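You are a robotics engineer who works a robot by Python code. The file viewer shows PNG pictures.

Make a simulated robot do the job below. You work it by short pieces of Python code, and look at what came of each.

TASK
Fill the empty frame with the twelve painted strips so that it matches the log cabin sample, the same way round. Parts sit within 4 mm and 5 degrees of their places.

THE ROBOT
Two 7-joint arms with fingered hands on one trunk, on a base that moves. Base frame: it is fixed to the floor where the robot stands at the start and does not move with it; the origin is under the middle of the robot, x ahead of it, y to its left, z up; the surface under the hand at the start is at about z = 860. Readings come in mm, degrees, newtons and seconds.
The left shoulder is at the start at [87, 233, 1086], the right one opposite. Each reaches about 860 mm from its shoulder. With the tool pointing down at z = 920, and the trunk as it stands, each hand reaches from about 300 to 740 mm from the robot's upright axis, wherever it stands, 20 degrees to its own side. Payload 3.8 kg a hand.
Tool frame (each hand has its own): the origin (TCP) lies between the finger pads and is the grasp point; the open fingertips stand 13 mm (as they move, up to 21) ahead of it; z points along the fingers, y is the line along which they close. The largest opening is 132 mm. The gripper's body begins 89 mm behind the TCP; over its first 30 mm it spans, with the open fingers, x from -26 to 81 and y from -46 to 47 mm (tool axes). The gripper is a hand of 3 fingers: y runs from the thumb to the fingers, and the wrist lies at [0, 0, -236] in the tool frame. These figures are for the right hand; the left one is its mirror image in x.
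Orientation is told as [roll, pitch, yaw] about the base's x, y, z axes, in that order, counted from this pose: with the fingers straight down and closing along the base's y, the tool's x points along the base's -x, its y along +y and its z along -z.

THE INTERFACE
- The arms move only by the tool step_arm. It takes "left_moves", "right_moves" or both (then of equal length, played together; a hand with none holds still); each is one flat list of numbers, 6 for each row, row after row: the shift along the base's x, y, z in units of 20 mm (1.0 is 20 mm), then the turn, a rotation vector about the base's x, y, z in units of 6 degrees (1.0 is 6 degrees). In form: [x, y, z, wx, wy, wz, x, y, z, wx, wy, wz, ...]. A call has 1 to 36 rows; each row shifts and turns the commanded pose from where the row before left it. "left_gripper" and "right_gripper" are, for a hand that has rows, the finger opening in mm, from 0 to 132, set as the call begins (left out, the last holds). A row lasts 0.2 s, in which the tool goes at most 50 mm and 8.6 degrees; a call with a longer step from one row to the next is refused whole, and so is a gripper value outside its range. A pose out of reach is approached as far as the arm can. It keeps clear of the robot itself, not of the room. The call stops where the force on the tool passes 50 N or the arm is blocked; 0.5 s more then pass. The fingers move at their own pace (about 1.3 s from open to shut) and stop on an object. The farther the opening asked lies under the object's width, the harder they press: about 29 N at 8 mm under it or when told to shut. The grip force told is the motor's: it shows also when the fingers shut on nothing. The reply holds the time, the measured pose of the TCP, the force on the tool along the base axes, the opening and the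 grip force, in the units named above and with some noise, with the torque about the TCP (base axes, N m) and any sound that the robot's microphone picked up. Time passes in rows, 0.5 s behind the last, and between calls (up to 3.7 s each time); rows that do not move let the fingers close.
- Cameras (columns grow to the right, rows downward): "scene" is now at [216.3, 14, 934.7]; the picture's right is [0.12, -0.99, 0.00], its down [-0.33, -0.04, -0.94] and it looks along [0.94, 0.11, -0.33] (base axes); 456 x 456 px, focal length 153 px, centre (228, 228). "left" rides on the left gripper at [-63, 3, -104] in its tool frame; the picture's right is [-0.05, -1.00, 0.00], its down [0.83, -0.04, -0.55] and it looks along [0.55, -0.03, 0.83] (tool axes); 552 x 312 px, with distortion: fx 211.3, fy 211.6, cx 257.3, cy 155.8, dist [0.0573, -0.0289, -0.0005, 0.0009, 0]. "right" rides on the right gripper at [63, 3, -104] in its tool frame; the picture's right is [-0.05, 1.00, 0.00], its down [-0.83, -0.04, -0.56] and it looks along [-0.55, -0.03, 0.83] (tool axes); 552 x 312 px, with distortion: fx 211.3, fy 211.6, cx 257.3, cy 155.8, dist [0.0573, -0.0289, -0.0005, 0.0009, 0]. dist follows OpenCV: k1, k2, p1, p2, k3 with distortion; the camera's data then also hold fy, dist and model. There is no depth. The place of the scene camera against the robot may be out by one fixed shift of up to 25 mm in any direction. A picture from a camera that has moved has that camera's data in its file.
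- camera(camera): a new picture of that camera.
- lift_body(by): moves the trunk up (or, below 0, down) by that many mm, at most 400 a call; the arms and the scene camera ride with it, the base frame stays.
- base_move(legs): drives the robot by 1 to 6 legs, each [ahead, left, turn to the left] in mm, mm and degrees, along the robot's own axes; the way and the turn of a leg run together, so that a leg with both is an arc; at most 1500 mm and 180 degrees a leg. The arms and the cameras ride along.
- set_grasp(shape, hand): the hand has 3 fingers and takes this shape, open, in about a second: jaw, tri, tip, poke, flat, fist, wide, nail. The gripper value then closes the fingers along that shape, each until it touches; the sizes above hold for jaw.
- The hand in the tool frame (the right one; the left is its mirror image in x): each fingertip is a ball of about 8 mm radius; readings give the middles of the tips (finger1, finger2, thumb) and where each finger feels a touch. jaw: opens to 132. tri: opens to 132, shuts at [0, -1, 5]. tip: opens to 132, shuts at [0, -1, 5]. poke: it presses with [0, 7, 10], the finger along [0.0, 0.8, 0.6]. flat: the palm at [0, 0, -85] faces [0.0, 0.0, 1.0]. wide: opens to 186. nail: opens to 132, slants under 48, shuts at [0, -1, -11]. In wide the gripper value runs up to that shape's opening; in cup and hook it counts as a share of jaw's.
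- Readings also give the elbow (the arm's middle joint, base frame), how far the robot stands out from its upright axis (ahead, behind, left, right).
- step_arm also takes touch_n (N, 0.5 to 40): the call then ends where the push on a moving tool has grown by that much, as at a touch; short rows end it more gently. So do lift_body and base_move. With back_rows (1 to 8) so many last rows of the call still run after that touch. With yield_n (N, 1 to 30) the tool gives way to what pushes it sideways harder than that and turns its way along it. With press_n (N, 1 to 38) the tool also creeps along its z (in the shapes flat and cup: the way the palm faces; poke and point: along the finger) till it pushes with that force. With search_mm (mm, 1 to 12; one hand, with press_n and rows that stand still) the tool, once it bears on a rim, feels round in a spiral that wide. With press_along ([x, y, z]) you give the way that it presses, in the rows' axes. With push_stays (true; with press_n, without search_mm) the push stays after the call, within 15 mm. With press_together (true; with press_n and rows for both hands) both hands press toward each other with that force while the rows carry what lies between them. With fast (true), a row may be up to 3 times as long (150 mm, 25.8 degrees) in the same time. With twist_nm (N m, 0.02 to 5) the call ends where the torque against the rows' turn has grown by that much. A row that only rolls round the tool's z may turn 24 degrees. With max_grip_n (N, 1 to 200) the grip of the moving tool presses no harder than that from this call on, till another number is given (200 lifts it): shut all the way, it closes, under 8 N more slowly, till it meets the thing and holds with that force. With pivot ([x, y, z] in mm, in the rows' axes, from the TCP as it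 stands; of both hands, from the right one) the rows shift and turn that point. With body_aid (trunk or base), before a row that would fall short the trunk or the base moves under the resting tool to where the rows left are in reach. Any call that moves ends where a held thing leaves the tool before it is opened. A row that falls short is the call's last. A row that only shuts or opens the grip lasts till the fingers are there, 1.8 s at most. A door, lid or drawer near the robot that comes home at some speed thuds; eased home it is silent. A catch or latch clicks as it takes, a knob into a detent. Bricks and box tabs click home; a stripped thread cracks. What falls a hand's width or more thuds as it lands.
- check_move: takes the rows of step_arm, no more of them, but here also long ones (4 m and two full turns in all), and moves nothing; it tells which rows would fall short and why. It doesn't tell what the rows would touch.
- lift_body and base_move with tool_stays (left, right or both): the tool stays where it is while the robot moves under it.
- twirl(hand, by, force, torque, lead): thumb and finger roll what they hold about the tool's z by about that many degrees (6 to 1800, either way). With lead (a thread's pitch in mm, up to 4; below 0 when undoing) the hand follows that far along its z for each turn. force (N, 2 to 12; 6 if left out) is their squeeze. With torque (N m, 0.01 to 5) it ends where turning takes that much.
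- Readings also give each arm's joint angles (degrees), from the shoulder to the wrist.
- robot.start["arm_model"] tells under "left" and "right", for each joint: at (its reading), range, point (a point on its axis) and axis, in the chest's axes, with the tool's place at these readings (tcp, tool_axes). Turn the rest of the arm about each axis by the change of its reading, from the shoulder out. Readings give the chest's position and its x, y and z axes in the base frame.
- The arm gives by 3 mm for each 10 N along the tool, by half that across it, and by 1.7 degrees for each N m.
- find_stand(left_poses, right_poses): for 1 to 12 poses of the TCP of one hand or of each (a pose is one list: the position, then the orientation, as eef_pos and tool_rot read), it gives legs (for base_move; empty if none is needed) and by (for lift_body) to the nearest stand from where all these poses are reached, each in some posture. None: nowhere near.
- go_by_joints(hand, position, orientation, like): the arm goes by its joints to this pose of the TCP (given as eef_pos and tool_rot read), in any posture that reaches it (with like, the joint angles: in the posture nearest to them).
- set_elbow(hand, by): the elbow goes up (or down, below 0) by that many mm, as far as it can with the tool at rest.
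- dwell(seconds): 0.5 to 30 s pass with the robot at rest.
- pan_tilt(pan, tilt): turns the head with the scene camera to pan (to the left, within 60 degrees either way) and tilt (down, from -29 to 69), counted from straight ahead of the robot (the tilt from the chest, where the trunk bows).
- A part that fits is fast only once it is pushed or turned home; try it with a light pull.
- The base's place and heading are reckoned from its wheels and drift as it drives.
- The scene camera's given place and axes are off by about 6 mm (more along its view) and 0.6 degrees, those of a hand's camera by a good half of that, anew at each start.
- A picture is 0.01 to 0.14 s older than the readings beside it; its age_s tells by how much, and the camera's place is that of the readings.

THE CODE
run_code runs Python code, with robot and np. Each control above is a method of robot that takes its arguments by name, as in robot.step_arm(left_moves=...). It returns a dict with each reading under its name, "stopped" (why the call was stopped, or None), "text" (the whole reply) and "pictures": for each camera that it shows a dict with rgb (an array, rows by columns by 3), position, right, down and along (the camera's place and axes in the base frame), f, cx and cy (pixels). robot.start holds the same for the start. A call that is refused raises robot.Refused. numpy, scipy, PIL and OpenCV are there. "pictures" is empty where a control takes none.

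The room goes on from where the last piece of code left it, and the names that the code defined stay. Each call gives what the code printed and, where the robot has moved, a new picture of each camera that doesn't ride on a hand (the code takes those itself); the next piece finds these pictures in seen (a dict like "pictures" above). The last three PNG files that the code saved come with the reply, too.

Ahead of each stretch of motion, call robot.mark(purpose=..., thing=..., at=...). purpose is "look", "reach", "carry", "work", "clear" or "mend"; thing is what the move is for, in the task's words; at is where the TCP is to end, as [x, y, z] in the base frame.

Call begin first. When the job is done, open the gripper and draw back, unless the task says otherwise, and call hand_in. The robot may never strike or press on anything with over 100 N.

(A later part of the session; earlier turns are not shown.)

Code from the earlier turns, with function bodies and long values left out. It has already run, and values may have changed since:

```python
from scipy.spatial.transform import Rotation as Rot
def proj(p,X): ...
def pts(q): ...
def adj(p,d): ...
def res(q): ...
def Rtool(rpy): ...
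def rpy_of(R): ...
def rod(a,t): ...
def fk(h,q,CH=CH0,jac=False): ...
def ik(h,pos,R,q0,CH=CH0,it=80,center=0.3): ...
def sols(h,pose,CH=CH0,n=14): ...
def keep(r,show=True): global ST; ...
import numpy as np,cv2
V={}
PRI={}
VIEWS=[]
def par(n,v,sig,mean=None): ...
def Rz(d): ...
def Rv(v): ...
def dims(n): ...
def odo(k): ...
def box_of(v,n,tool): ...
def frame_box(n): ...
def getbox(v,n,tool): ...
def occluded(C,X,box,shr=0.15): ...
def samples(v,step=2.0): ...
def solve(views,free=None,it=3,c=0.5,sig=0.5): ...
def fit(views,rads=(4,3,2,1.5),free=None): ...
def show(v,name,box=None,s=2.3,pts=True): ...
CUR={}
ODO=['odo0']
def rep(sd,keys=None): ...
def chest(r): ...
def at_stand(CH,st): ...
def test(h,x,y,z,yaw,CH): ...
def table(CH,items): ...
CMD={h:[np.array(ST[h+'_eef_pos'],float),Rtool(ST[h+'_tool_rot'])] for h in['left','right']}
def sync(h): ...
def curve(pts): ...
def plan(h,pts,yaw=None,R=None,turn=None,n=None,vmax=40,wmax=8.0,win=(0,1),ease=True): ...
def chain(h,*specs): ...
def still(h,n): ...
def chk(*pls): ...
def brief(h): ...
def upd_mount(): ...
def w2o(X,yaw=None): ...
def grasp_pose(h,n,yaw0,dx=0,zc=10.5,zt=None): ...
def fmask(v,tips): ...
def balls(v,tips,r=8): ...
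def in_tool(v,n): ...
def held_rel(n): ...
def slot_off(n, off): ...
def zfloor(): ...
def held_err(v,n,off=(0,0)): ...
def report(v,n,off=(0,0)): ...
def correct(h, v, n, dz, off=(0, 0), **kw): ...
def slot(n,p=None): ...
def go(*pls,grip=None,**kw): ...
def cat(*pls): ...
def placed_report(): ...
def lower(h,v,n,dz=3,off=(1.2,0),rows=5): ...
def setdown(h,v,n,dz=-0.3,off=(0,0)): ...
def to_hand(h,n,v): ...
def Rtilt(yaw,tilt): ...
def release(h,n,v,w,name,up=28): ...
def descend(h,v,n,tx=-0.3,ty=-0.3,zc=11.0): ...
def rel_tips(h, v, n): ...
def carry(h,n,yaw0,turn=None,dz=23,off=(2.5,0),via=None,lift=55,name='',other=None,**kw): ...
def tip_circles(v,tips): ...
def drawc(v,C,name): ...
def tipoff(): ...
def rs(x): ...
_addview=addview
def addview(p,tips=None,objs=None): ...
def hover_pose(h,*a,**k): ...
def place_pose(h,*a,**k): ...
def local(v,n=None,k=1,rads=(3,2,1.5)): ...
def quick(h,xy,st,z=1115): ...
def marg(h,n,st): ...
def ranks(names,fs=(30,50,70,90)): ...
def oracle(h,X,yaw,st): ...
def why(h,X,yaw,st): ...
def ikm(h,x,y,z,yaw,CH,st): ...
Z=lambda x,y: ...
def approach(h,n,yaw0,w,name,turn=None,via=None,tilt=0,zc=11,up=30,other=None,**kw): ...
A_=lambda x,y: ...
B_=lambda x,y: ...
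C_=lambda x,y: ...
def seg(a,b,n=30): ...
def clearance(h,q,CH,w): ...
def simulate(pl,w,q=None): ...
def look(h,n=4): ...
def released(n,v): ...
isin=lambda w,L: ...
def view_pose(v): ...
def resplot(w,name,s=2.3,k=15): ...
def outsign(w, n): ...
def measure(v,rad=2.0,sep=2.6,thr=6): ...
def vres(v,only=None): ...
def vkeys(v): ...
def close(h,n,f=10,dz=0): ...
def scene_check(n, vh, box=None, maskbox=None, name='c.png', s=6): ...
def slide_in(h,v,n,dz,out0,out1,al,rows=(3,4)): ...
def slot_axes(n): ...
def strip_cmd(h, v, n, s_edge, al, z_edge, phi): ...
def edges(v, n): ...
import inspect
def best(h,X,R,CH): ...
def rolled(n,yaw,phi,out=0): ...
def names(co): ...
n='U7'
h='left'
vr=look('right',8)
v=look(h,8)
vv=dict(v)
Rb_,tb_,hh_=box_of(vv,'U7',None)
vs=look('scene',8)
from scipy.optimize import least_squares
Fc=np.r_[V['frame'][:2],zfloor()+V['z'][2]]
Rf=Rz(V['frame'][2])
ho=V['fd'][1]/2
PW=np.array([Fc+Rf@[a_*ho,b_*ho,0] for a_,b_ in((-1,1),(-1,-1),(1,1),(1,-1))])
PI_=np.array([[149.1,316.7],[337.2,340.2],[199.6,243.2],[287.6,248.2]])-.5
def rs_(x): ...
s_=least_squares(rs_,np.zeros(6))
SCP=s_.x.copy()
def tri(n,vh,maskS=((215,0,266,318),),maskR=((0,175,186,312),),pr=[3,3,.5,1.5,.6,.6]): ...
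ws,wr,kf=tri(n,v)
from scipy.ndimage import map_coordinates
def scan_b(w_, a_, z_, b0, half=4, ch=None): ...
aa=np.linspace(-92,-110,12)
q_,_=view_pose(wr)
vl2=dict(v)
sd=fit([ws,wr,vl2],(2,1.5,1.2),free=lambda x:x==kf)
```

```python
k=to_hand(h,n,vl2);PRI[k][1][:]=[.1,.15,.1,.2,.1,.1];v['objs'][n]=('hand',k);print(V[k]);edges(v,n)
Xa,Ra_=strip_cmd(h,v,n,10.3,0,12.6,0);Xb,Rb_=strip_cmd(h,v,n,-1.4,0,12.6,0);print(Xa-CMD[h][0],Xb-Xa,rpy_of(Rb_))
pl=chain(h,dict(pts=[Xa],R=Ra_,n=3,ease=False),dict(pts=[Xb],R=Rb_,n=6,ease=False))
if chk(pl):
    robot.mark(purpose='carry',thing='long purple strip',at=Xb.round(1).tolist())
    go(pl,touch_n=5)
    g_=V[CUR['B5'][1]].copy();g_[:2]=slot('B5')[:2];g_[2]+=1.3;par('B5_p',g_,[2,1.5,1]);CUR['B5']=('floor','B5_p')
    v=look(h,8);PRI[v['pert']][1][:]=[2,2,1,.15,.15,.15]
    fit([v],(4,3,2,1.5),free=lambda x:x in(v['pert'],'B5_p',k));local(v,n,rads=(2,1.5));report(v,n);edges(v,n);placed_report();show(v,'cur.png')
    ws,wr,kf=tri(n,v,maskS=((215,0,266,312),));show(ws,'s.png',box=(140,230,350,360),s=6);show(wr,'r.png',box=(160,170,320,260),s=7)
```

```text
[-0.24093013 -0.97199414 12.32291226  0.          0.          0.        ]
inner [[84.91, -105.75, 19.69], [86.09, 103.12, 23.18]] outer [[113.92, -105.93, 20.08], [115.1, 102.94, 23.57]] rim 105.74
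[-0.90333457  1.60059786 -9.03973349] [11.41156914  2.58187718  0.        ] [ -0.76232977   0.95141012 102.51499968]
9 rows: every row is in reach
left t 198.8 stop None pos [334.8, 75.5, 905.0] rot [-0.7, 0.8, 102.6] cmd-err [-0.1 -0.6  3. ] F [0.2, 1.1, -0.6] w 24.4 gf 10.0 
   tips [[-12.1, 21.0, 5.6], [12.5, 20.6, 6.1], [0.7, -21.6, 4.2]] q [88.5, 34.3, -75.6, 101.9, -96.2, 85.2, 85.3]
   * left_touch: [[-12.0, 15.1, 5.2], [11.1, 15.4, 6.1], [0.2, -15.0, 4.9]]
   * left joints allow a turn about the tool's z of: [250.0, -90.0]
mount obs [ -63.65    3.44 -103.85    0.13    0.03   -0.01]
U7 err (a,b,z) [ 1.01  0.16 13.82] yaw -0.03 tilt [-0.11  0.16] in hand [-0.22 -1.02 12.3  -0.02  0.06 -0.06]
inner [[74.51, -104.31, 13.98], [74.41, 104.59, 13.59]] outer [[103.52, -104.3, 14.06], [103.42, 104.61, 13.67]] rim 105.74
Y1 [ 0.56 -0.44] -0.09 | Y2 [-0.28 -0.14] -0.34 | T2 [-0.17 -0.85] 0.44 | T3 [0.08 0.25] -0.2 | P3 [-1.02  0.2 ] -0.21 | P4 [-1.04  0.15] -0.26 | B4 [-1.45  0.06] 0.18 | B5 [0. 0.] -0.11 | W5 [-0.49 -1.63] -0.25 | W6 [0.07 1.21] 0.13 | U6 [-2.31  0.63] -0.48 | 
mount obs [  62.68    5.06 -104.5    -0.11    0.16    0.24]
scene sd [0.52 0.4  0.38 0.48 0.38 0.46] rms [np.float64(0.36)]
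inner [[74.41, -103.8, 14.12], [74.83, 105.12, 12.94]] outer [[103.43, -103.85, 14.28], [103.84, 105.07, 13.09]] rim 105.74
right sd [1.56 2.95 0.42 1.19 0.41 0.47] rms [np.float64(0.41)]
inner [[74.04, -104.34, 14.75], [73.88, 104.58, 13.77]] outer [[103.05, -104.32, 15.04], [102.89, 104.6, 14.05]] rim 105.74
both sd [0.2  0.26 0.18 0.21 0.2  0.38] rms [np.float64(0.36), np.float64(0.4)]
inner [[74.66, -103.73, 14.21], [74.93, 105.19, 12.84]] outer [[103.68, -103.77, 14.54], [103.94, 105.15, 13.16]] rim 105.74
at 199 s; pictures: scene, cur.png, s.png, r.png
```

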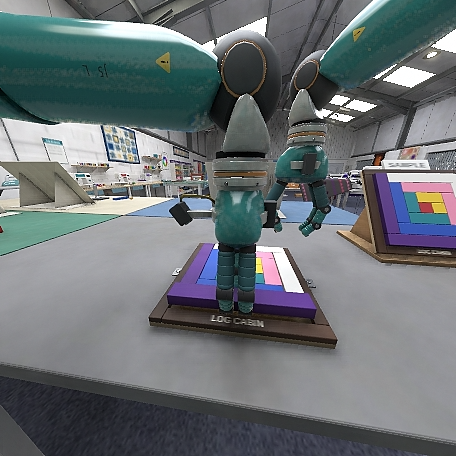

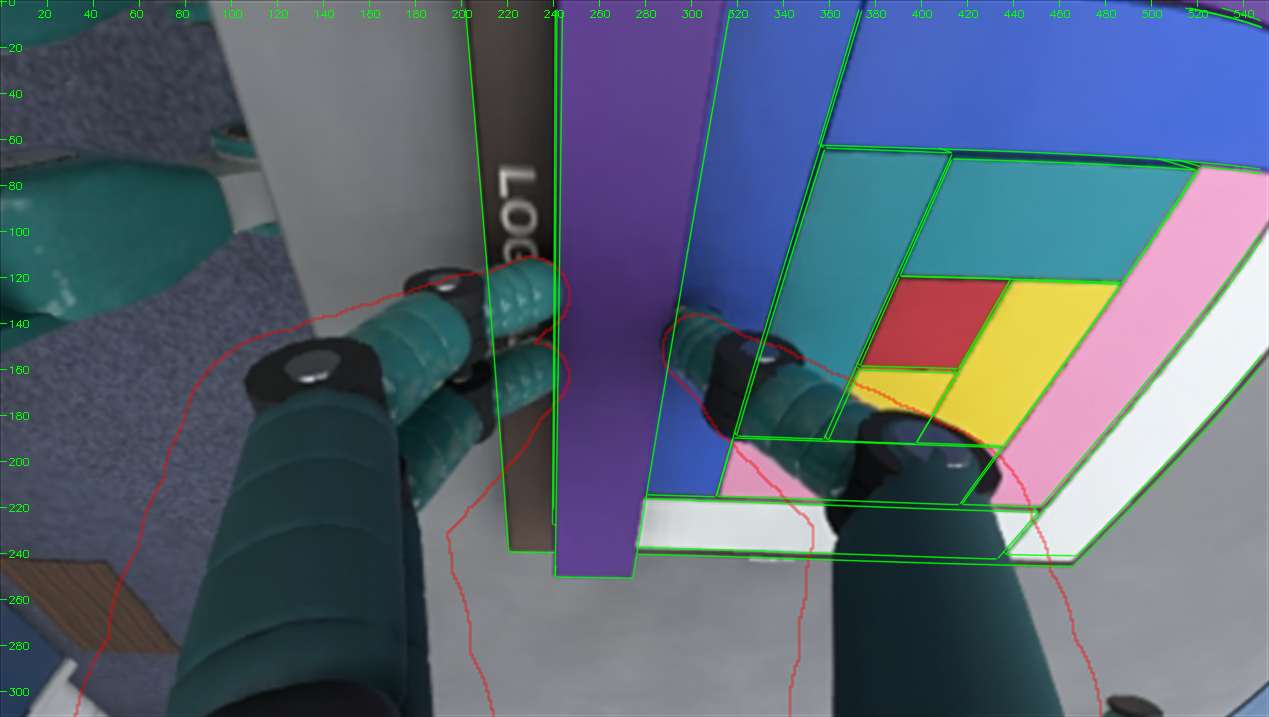

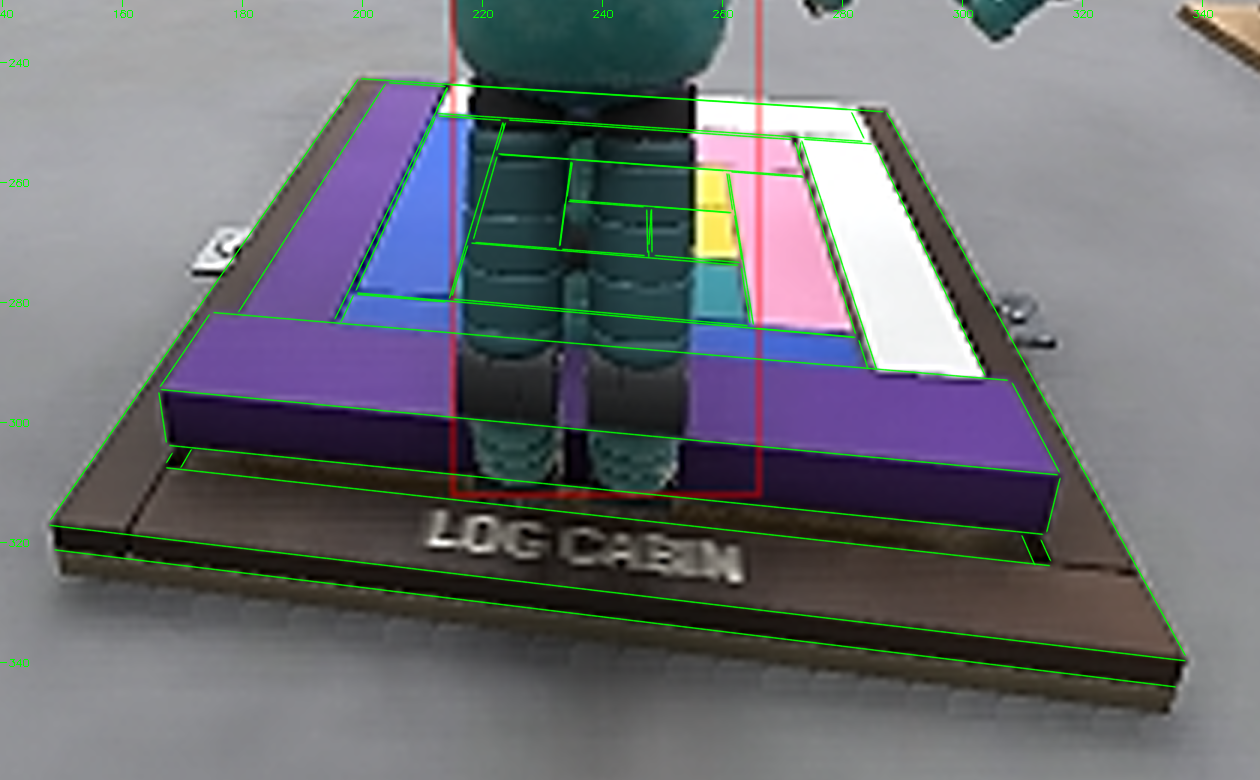

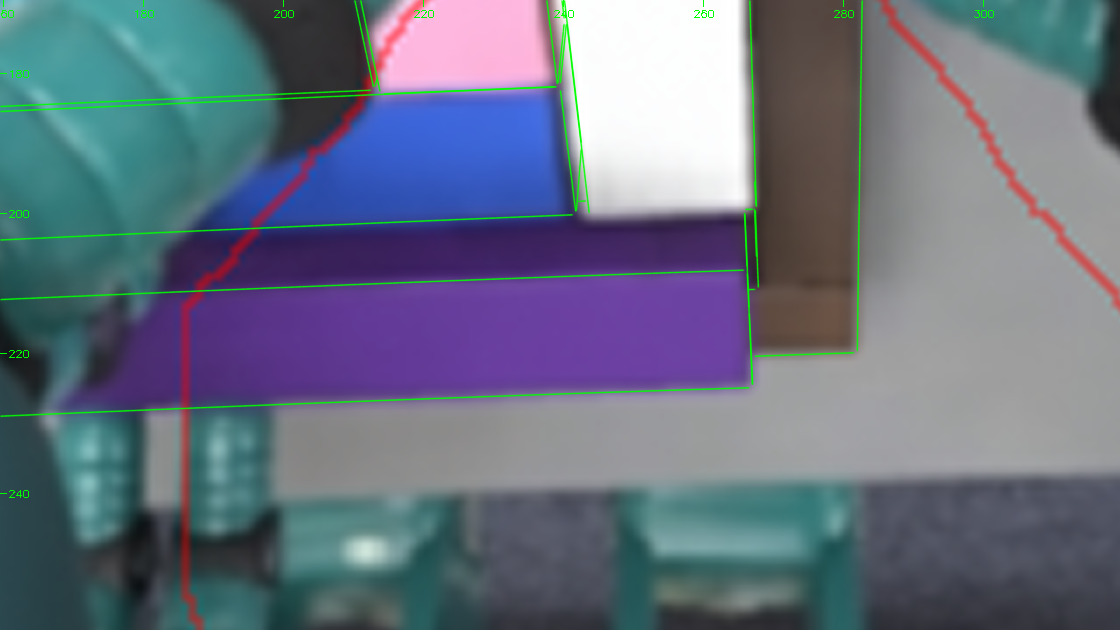

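```python
def endcheck(wr,zt,a0=-80,a1=-100):
    e1=scan_b(wr,np.linspace(-97,-102,6),np.full(6,zt),-104.5);e2=scan_b(wr,np.linspace(a0,a1+8,8),np.full(8,zt),-104.5);e3=scan_b(wr,np.linspace(-100,-120,12),np.full(12,7.75),-124.6)
    print('right end vs table',e1[:2],'vs rim',e2[:2],'frame outer',e3[:2])
endcheck(wr,31.5)
X1,R1=strip_cmd(h,v,n,-1.2,-0.25,9.3,6.5);print(X1-CMD[h][0],rpy_of(R1))
Xe,Re=strip_cmd(h,v,n,-1.3,-0.25,4.4,12.5)
pl=plan(h,[X1],R=R1,n=4,ease=False)
if chk(chain(h,dict(pts=[X1],R=R1,n=4,ease=False),dict(pts=[Xe],R=Re,n=4,ease=False))):
    go(pl,touch_n=3.5);v=look(h,8);PRI[v['pert']][1][:]=[2,2,1.5,.15,.15,.15];PRI[k][0][:]=V[k];PRI[k][1][:]=[.1,.08,.1,.1,.1,.06]
    local(v,n,rads=(4,3,2,1.5));report(v,n);edges(v,n);show(v,'cur.png')
    ws,wr,kf=tri(n,v,maskS=((205,0,270,322),));show(ws,'s.png',box=(140,230,350,360),s=6);show(wr,'r.png',box=(160,170,320,260),s=7);endcheck(wr,28)
```

```text
right end vs table (np.float64(-103.7), np.float64(-103.7)) vs rim (np.float64(-103.5), np.float64(-102.3)) frame outer (np.float64(-124.4), np.float64(-124.4))
[-2.14783727 -0.93228823 -3.15668117] [ -7.42166168   0.81372487 102.44681936]
8 rows: every row is in reach
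left t 200.0 stop None pos [333.3, 74.4, 899.0] rot [-7.5, 0.9, 102.4] cmd-err [ 0.5 -0.8  0.1] F [-0.3, 0.3, -0.9] w 23.7 gf 9.6 
   tips [[-12.1, 21.0, 5.6], [12.5, 20.6, 6.1], [0.7, -21.6, 4.2]] q [89.8, 35.1, -78.5, 108.1, -103.1, 83.3, 92.1]
   * left_touch: [[-11.4, 15.4, 5.0], [11.4, 14.9, 6.1], [0.1, -15.0, 5.4]]
   * left joints allow a turn about the tool's z of: [260.0, -80.0]
mount obs [ -63.16    3.41 -105.05    0.25    0.01   -0.17]
U7 err (a,b,z) [ 0.19 -0.81  9.  ] yaw 0.1 tilt [-0.26 -6.42] in hand [-0.21 -0.93 12.29 -0.    0.07 -0.06]
inner [[74.2, -105.27, 11.15], [74.56, 103.64, 10.2]] outer [[103.03, -105.34, 7.9], [103.39, 103.57, 6.95]] rim 105.74
mount obs [  62.48    5.16 -104.61   -0.02    0.15    0.24]
scene sd [0.45 0.39 0.36 0.36 0.42 0.49] rms [np.float64(0.38)]
inner [[73.79, -105.07, 10.26], [73.88, 103.85, 10.04]] outer [[102.64, -105.08, 7.09], [102.72, 103.84, 6.87]] rim 105.74
right sd [1.58 2.95 0.44 1.23 0.39 0.46] rms [np.float64(0.33)]
inner [[74.04, -105.27, 12.06], [74.39, 103.65, 10.64]] outer [[102.91, -105.34, 9.13], [103.25, 103.58, 7.71]] rim 105.74
both sd [0.22 0.27 0.19 0.2  0.21 0.39] rms [np.float64(0.38), np.float64(0.33)]
inner [[75.11, -104.74, 11.22], [74.36, 104.18, 10.04]] outer [[103.99, -104.66, 8.35], [103.23, 104.26, 7.16]] rim 105.74
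right end vs table (np.float64(-104.1), np.float64(-103.9)) vs rim (np.float64(-103.8), np.float64(-102.5)) frame outer (np.float64(-124.4), np.float64(-124.4))
at 200 s; pictures: scene, cur.png, s.png, r.png
```

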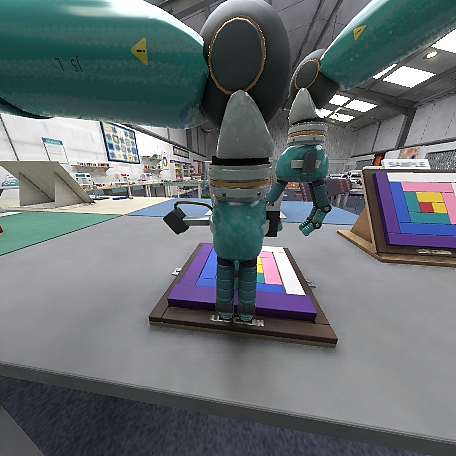

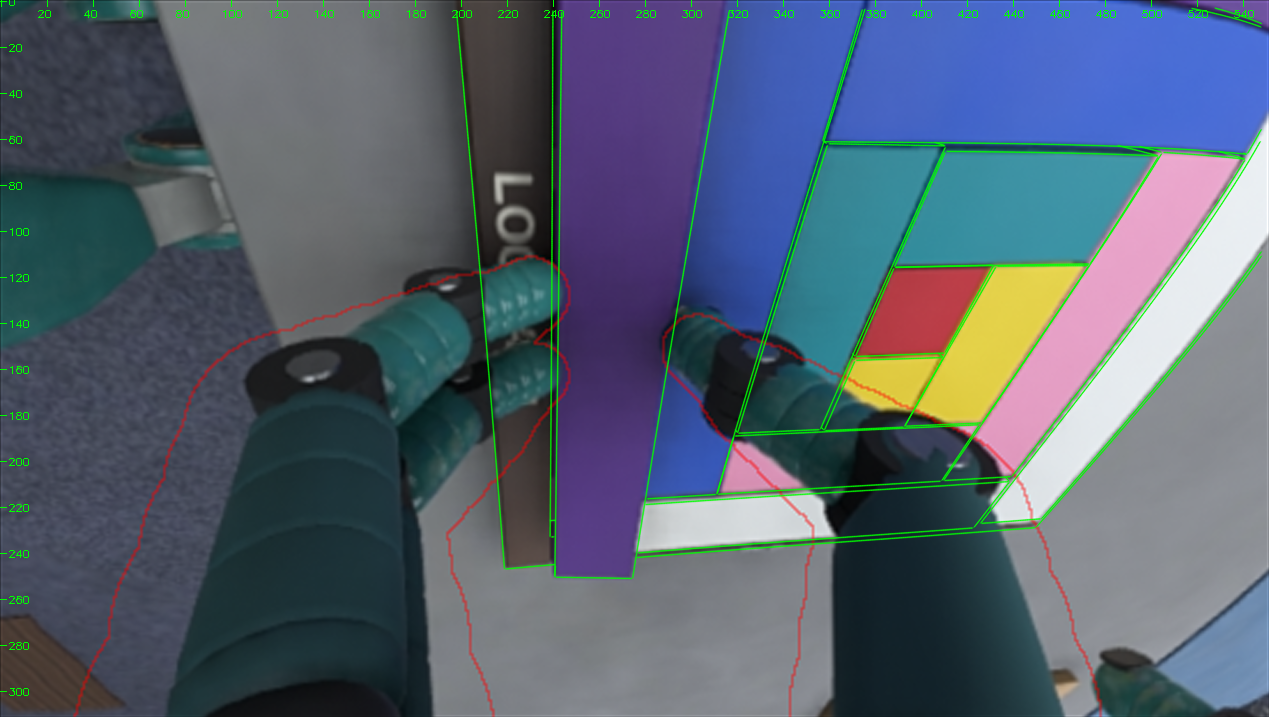

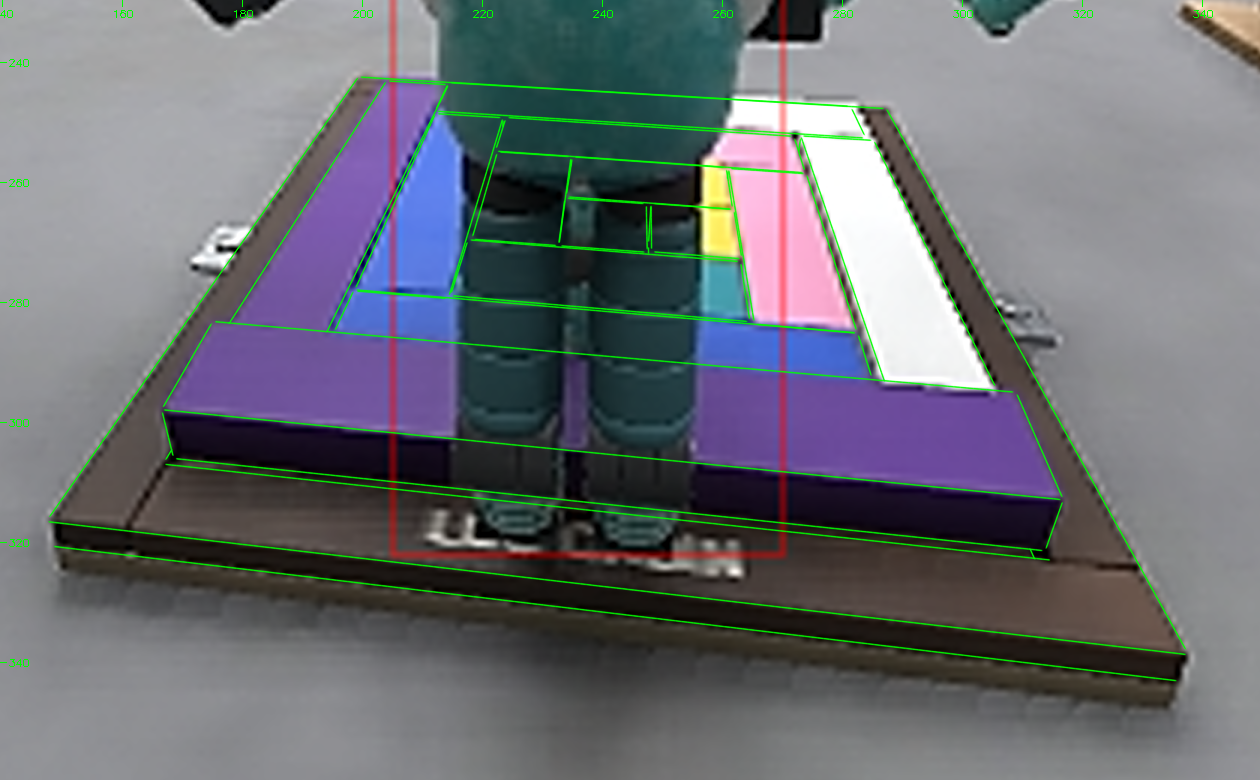

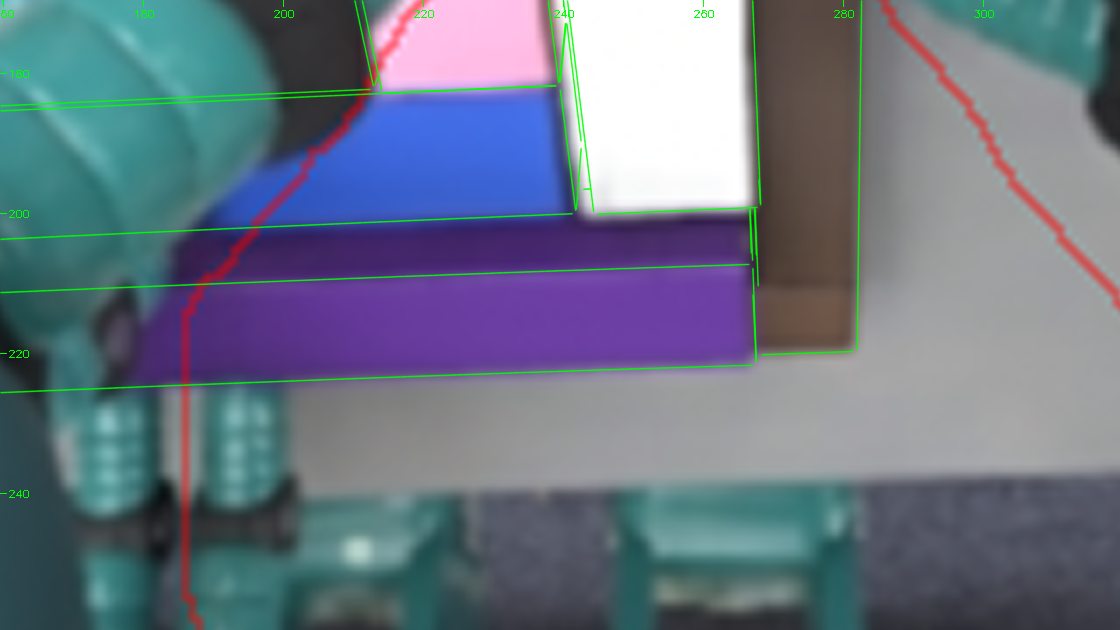

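```python
X1,R1=strip_cmd(h,v,n,-1.4,-0.45,4.4,13.0);print(X1-CMD[h][0],rpy_of(R1))
pl=plan(h,[X1],R=R1,n=4,ease=False)
if chk(pl):
    go(pl,touch_n=3.0);v=look(h,8);PRI[v['pert']][1][:]=[2,2,1.5,.15,.15,.15];PRI[k][0][:]=V[k];PRI[k][1][:]=[.1,.1,.1,.1,.3,.1]
    local(v,n,rads=(4,3,2,1.5));report(v,n);edges(v,n);show(v,'cur.png')
    ws,wr,kf=tri(n,v,maskS=((205,0,270,326),));show(ws,'s.png',box=(140,230,350,360),s=6);show(wr,'r.png',box=(160,170,320,260),s=7);endcheck(wr,25)
```

```text
[-2.48275761 -0.24335852 -1.91906764] [-13.99326496   0.5029216  102.28359892]
4 rows: every row is in reach
left t 201.1 stop None pos [330.6, 74.0, 898.3] rot [-13.8, 0.5, 102.5] cmd-err [ 0.3 -0.9  1.3] F [-0.2, -0.1, -0.7] w 22.5 gf 9.9 
   tips [[-12.4, 21.4, 5.7], [12.5, 20.6, 6.1], [0.7, -21.6, 4.2]] q [90.2, 35.0, -80.6, 113.3, -110.6, 83.9, 98.5]
   * left_touch: [[-12.2, 14.1, 5.7], [11.5, 15.2, 6.1], [0.5, -15.1, 5.3]]
   * left joints allow a turn about the tool's z of: [280.0, -90.0]
mount obs [ -63.11    1.5  -103.6     0.12   -0.05    0.02]
U7 err (a,b,z) [-0.74 -0.34  8.56] yaw -0.27 tilt [ -1.4  -12.74] in hand [-0.13 -0.93 12.19 -0.01  1.74 -0.13]
inner [[75.13, -104.96, 14.56], [74.13, 103.89, 9.45]] outer [[103.42, -104.99, 8.11], [102.42, 103.86, 3.0]] rim 105.74
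mount obs [  62.66    5.16 -104.6    -0.11    0.15    0.25]
scene sd [0.43 0.37 0.33 0.34 0.45 0.52] rms [np.float64(0.38)]
inner [[74.11, -105.48, 13.32], [73.35, 103.34, 6.85]] outer [[102.39, -105.58, 6.85], [101.64, 103.25, 0.39]] rim 105.74
right sd [1.62 2.96 0.47 1.26 0.39 0.48] rms [np.float64(0.33)]
inner [[74.94, -105.01, 15.45], [73.0, 103.81, 9.14]] outer [[103.3, -104.93, 9.3], [101.35, 103.89, 2.99]] rim 105.74
both sd [0.25 0.28 0.2  0.24 0.24 0.44] rms [np.float64(0.39), np.float64(0.33)]
inner [[76.13, -104.84, 14.94], [73.77, 103.9, 6.7]] outer [[104.49, -104.77, 8.79], [102.12, 103.98, 0.56]] rim 105.74
right end vs table (np.float64(-104.0), np.float64(-101.7)) vs rim (np.float64(-104.0), np.float64(-102.7)) frame outer (np.float64(-124.5), np.float64(-124.5))
at 201 s; pictures: scene, cur.png, s.png, r.png
```

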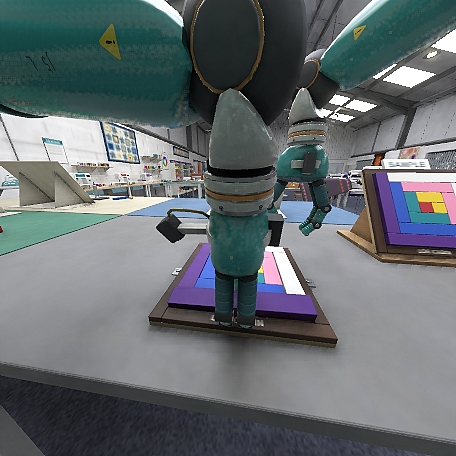

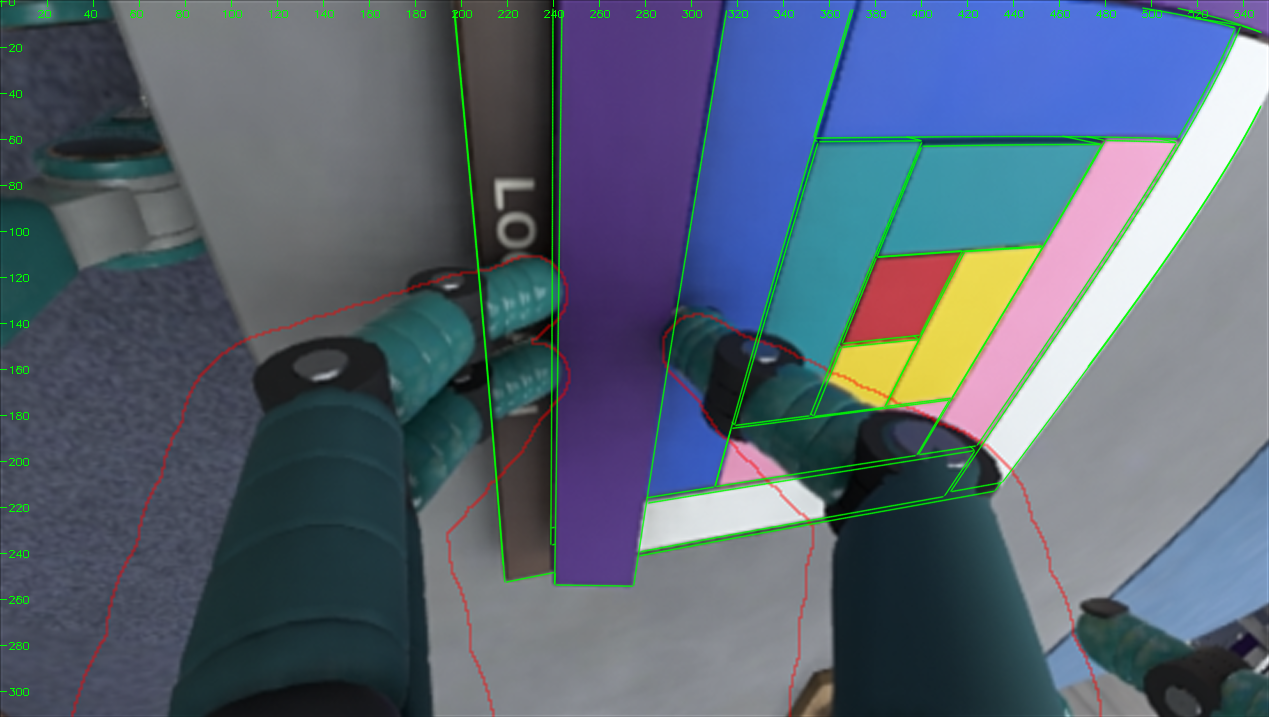

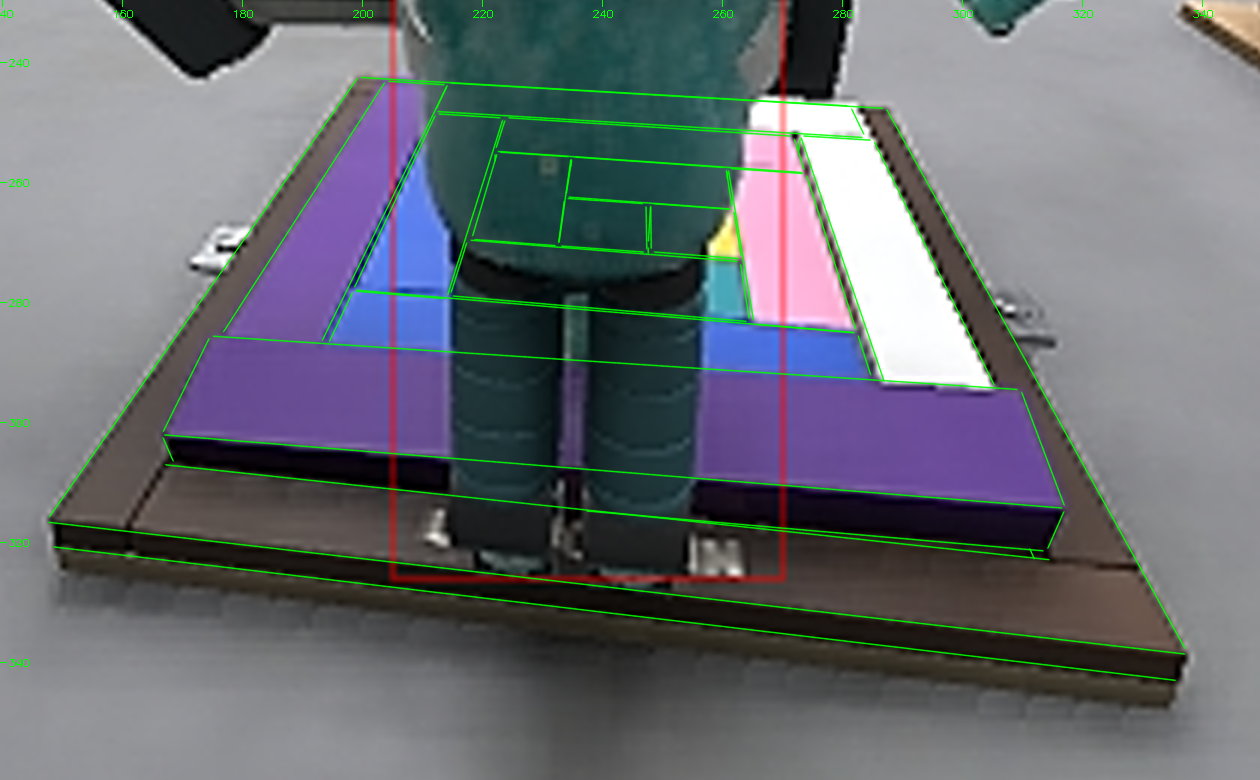

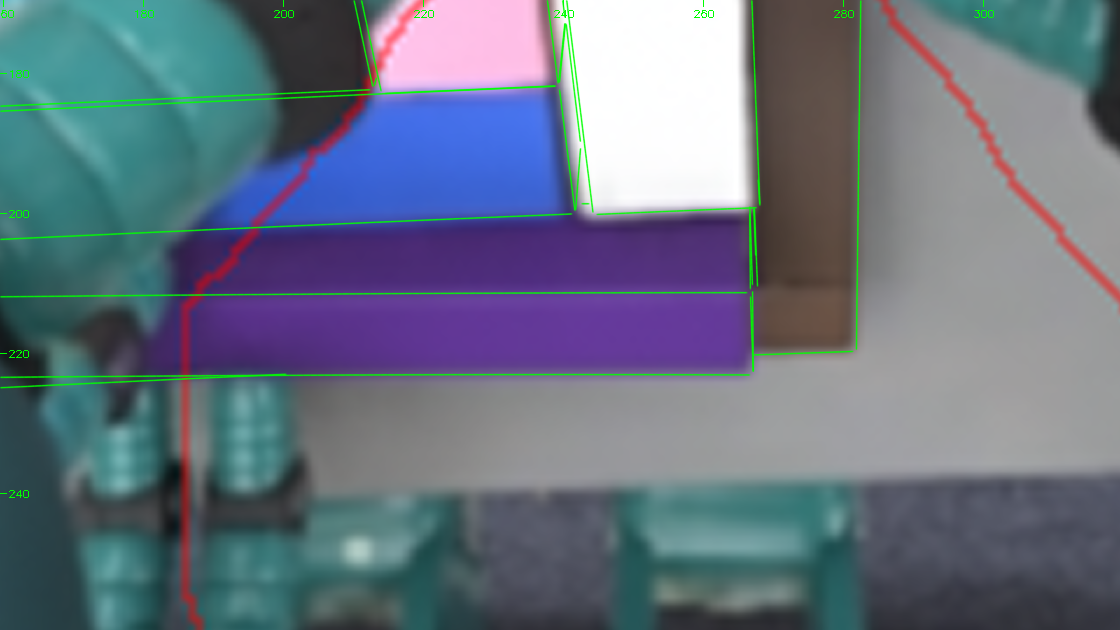

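```python
ov,av=slot_axes(n);X1=CMD[h][0]+odo(ODO[-1])[0].T@(1.6*av)
robot.mark(purpose='work',thing='long purple strip',at=X1.round(1).tolist())
go(plan(h,[X1],n=2,ease=False),touch_n=3.0);v=look(h,8);PRI[v['pert']][1][:]=[2,2,1.5,.15,.15,.15];PRI[k][0][:]=V[k];PRI[k][1][:]=[.1,.1,.1,.1,1,.1]
local(v,n,rads=(4,3,2,1.5));report(v,n);edges(v,n);show(v,'cur.png')
ws,wr,kf=tri(n,v,maskS=((205,0,270,326),));show(ws,'s.png',box=(140,230,350,360),s=6);show(wr,'r.png',box=(160,170,320,260),s=7);endcheck(wr,25)
```

```text
left t 201.8 stop None pos [329.7, 76.0, 897.6] rot [-13.7, 0.5, 102.5] cmd-err [-0.3 -0.5  0.6] F [0.0, -0.6, -1.7] w 22.5 gf 9.8 
   tips [[-12.4, 21.4, 5.7], [12.5, 20.6, 6.1], [0.7, -21.6, 4.2]] q [90.1, 35.1, -80.6, 113.4, -110.6, 83.9, 98.4]
   * left_touch: [[-11.7, 15.2, 5.8], [10.7, 15.1, 5.5], [0.5, -15.8, 5.4]]
   * left joints allow a turn about the tool's z of: [280.0, -90.0]
mount obs [ -61.94    2.24 -104.55    0.15    0.12    0.02]
U7 err (a,b,z) [-1.09  0.76  7.78] yaw -0.26 tilt [ -1.65 -12.74] in hand [-0.13 -0.98 12.18 -0.02  1.9  -0.16]
inner [[75.45, -103.87, 14.24], [74.51, 104.95, 8.22]] outer [[103.74, -103.93, 7.78], [102.79, 104.89, 1.77]] rim 105.74
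mount obs [  62.68    5.06 -104.5    -0.11    0.16    0.24]
scene sd [0.43 0.36 0.33 0.35 0.45 0.52] rms [np.float64(0.4)]
inner [[74.95, -104.31, 12.86], [73.55, 104.51, 6.47]] outer [[103.24, -104.32, 6.39], [101.83, 104.5, 0.0]] rim 105.74
right sd [1.62 2.96 0.47 1.26 0.4  0.46] rms [np.float64(0.36)]
inner [[75.09, -103.9, 14.82], [73.35, 104.9, 8.11]] outer [[103.45, -103.87, 8.65], [101.7, 104.94, 1.95]] rim 105.74
both sd [0.26 0.27 0.19 0.24 0.23 0.42] rms [np.float64(0.4), np.float64(0.36)]
inner [[76.39, -103.94, 13.93], [73.82, 104.82, 6.26]] outer [[104.74, -103.82, 7.76], [102.17, 104.95, 0.09]] rim 105.74
right end vs table (np.float64(-103.0), np.float64(-108.2)) vs rim (np.float64(-103.0), np.float64(-101.7)) frame outer (np.float64(-124.4), np.float64(-124.4))
at 202 s; pictures: scene, cur.png, s.png, r.png
```

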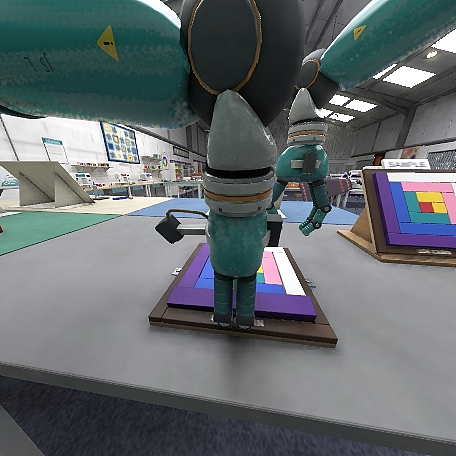

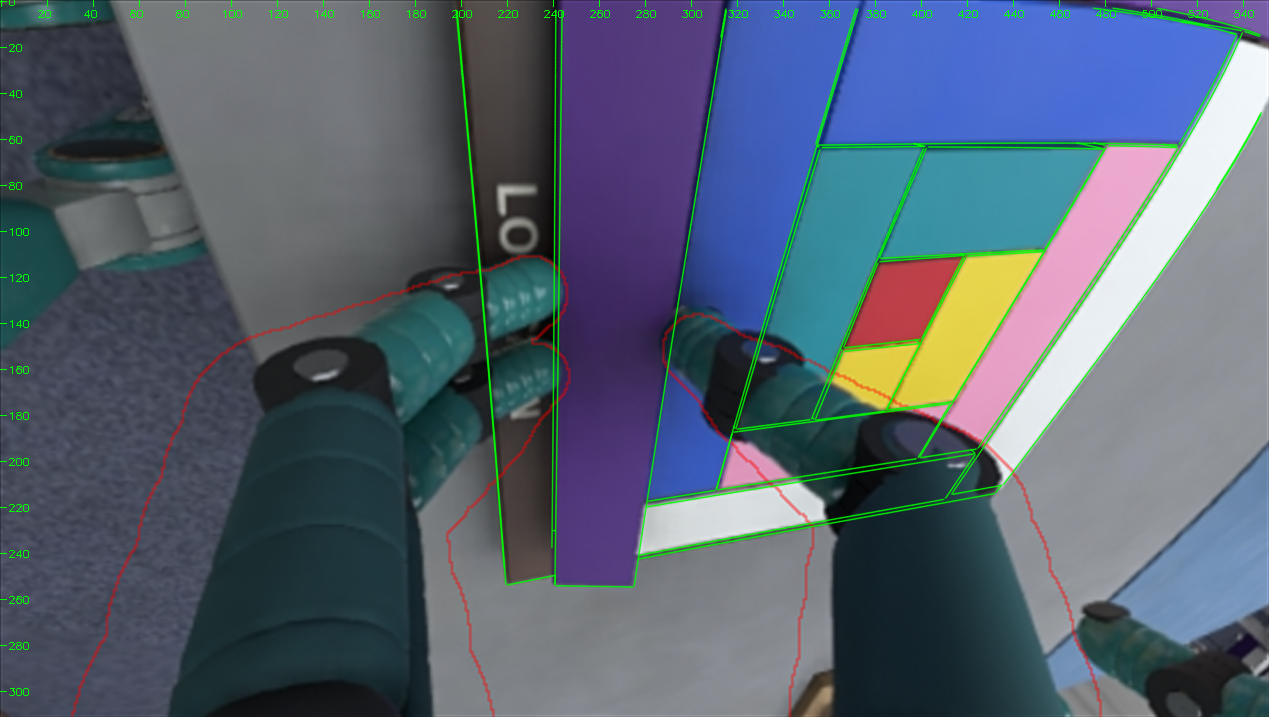

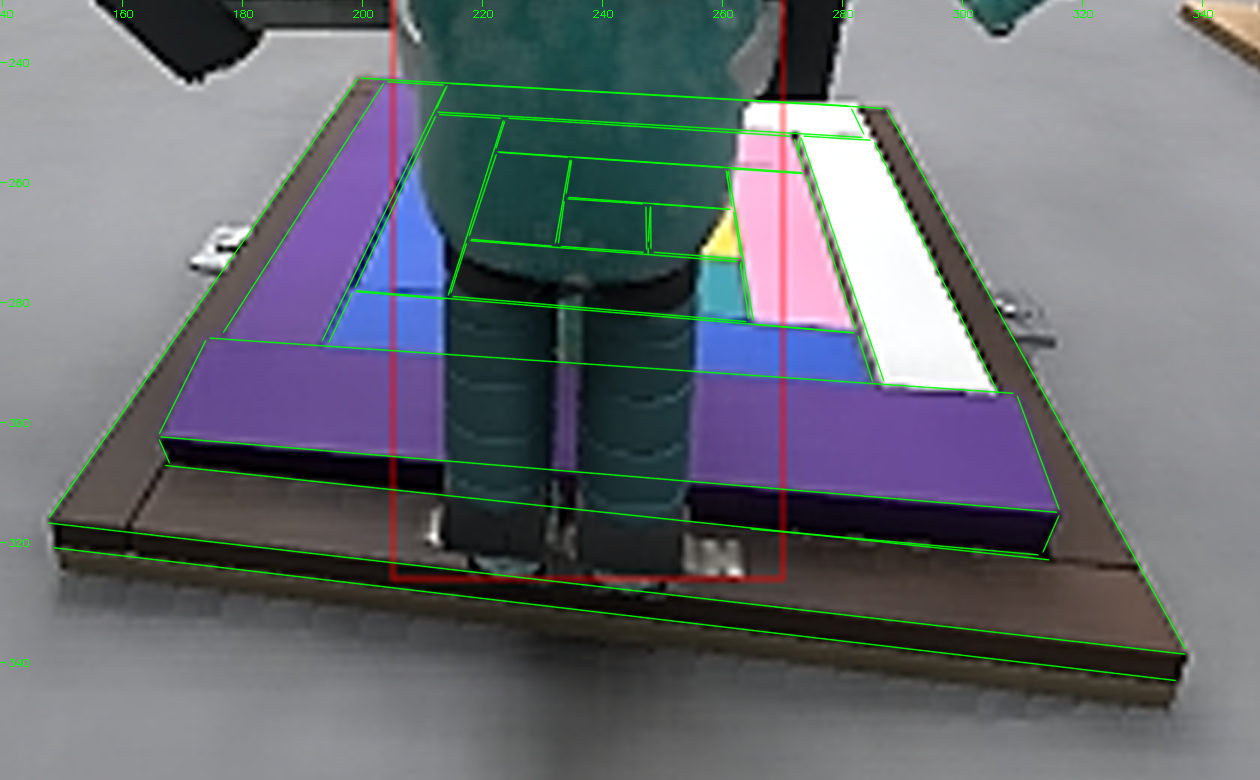

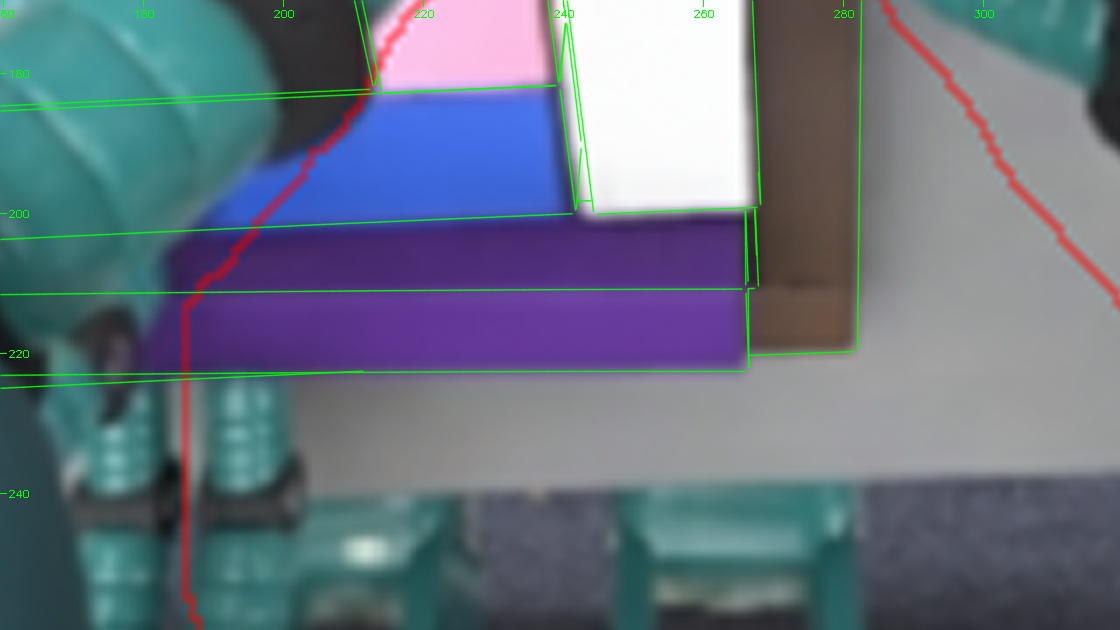

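```python
X1,R1=strip_cmd(h,v,n,-1.6,0.75,4.5,12.8);print(X1-CMD[h][0],rpy_of(R1))
pl=plan(h,[X1],R=R1,n=3,ease=False)
if chk(pl):
    go(pl,touch_n=3.0);v=look(h,8);PRI[v['pert']][1][:]=[2,2,1.5,.15,.15,.15];PRI[k][0][:]=V[k];PRI[k][1][:]=[.1,.1,.1,.1,1,.1]
    local(v,n,rads=(4,3,2,1.5));report(v,n);edges(v,n);show(v,'cur.png')
    ws,wr,kf=tri(n,v,maskS=((205,0,270,326),));show(ws,'s.png',box=(140,230,350,360),s=6);show(wr,'r.png',box=(160,170,320,260),s=7);endcheck(wr,25)
```

```text
[ 0.49549278 -0.26017912 -0.28714064] [-13.9324453   -1.14979862 102.53914196]
3 rows: every row is in reach
left t 202.9 stop None pos [330.7, 74.2, 898.9] rot [-14.0, -1.2, 102.5] cmd-err [ 0.2 -2.   2.2] F [-0.9, -0.6, 0.1] w 22.9 gf 9.6 
   tips [[-12.4, 21.4, 5.7], [11.9, 19.8, 5.1], [0.7, -21.6, 4.2]] q [90.8, 34.1, -81.0, 112.4, -110.1, 85.2, 98.4]
   * left_touch: [[-11.8, 15.5, 6.0], [11.4, 13.9, 5.5], [0.2, -14.8, 5.9]]
   * left joints allow a turn about the tool's z of: [270.0, -90.0]
mount obs [ -63.77    1.78 -103.59    0.11   -0.04   -0.02]
U7 err (a,b,z) [0.27 0.98 8.43] yaw -0.38 tilt [ -0.71 -12.89] in hand [-0.12 -0.92 12.19 -0.01  2.63 -0.26]
inner [[74.3, -103.64, 13.21], [72.9, 105.26, 10.62]] outer [[102.58, -103.54, 6.68], [101.17, 105.36, 4.1]] rim 105.74
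mount obs [  62.68    5.06 -104.6    -0.11    0.15    0.25]
scene sd [0.44 0.37 0.33 0.36 0.45 0.52] rms [np.float64(0.39)]
inner [[73.32, -104.06, 12.21], [72.82, 104.82, 8.13]] outer [[101.6, -104.12, 5.67], [101.1, 104.76, 1.6]] rim 105.74
right sd [1.6  2.96 0.47 1.28 0.38 0.48] rms [np.float64(0.43)]
inner [[73.75, -103.69, 13.86], [71.77, 105.19, 10.32]] outer [[102.08, -103.53, 7.59], [100.1, 105.35, 4.05]] rim 105.74
both sd [0.28 0.27 0.18 0.25 0.21 0.43] rms [np.float64(0.39), np.float64(0.42)]
inner [[74.61, -103.7, 13.23], [72.86, 105.14, 7.83]] outer [[102.92, -103.63, 6.9], [101.18, 105.22, 1.49]] rim 105.74
right end vs table (np.float64(-103.2), np.float64(-108.5)) vs rim (np.float64(-103.0), np.float64(-102.0)) frame outer (np.float64(-124.5), np.float64(-124.5))
at 203 s; pictures: scene, cur.png, s.png, r.png
```

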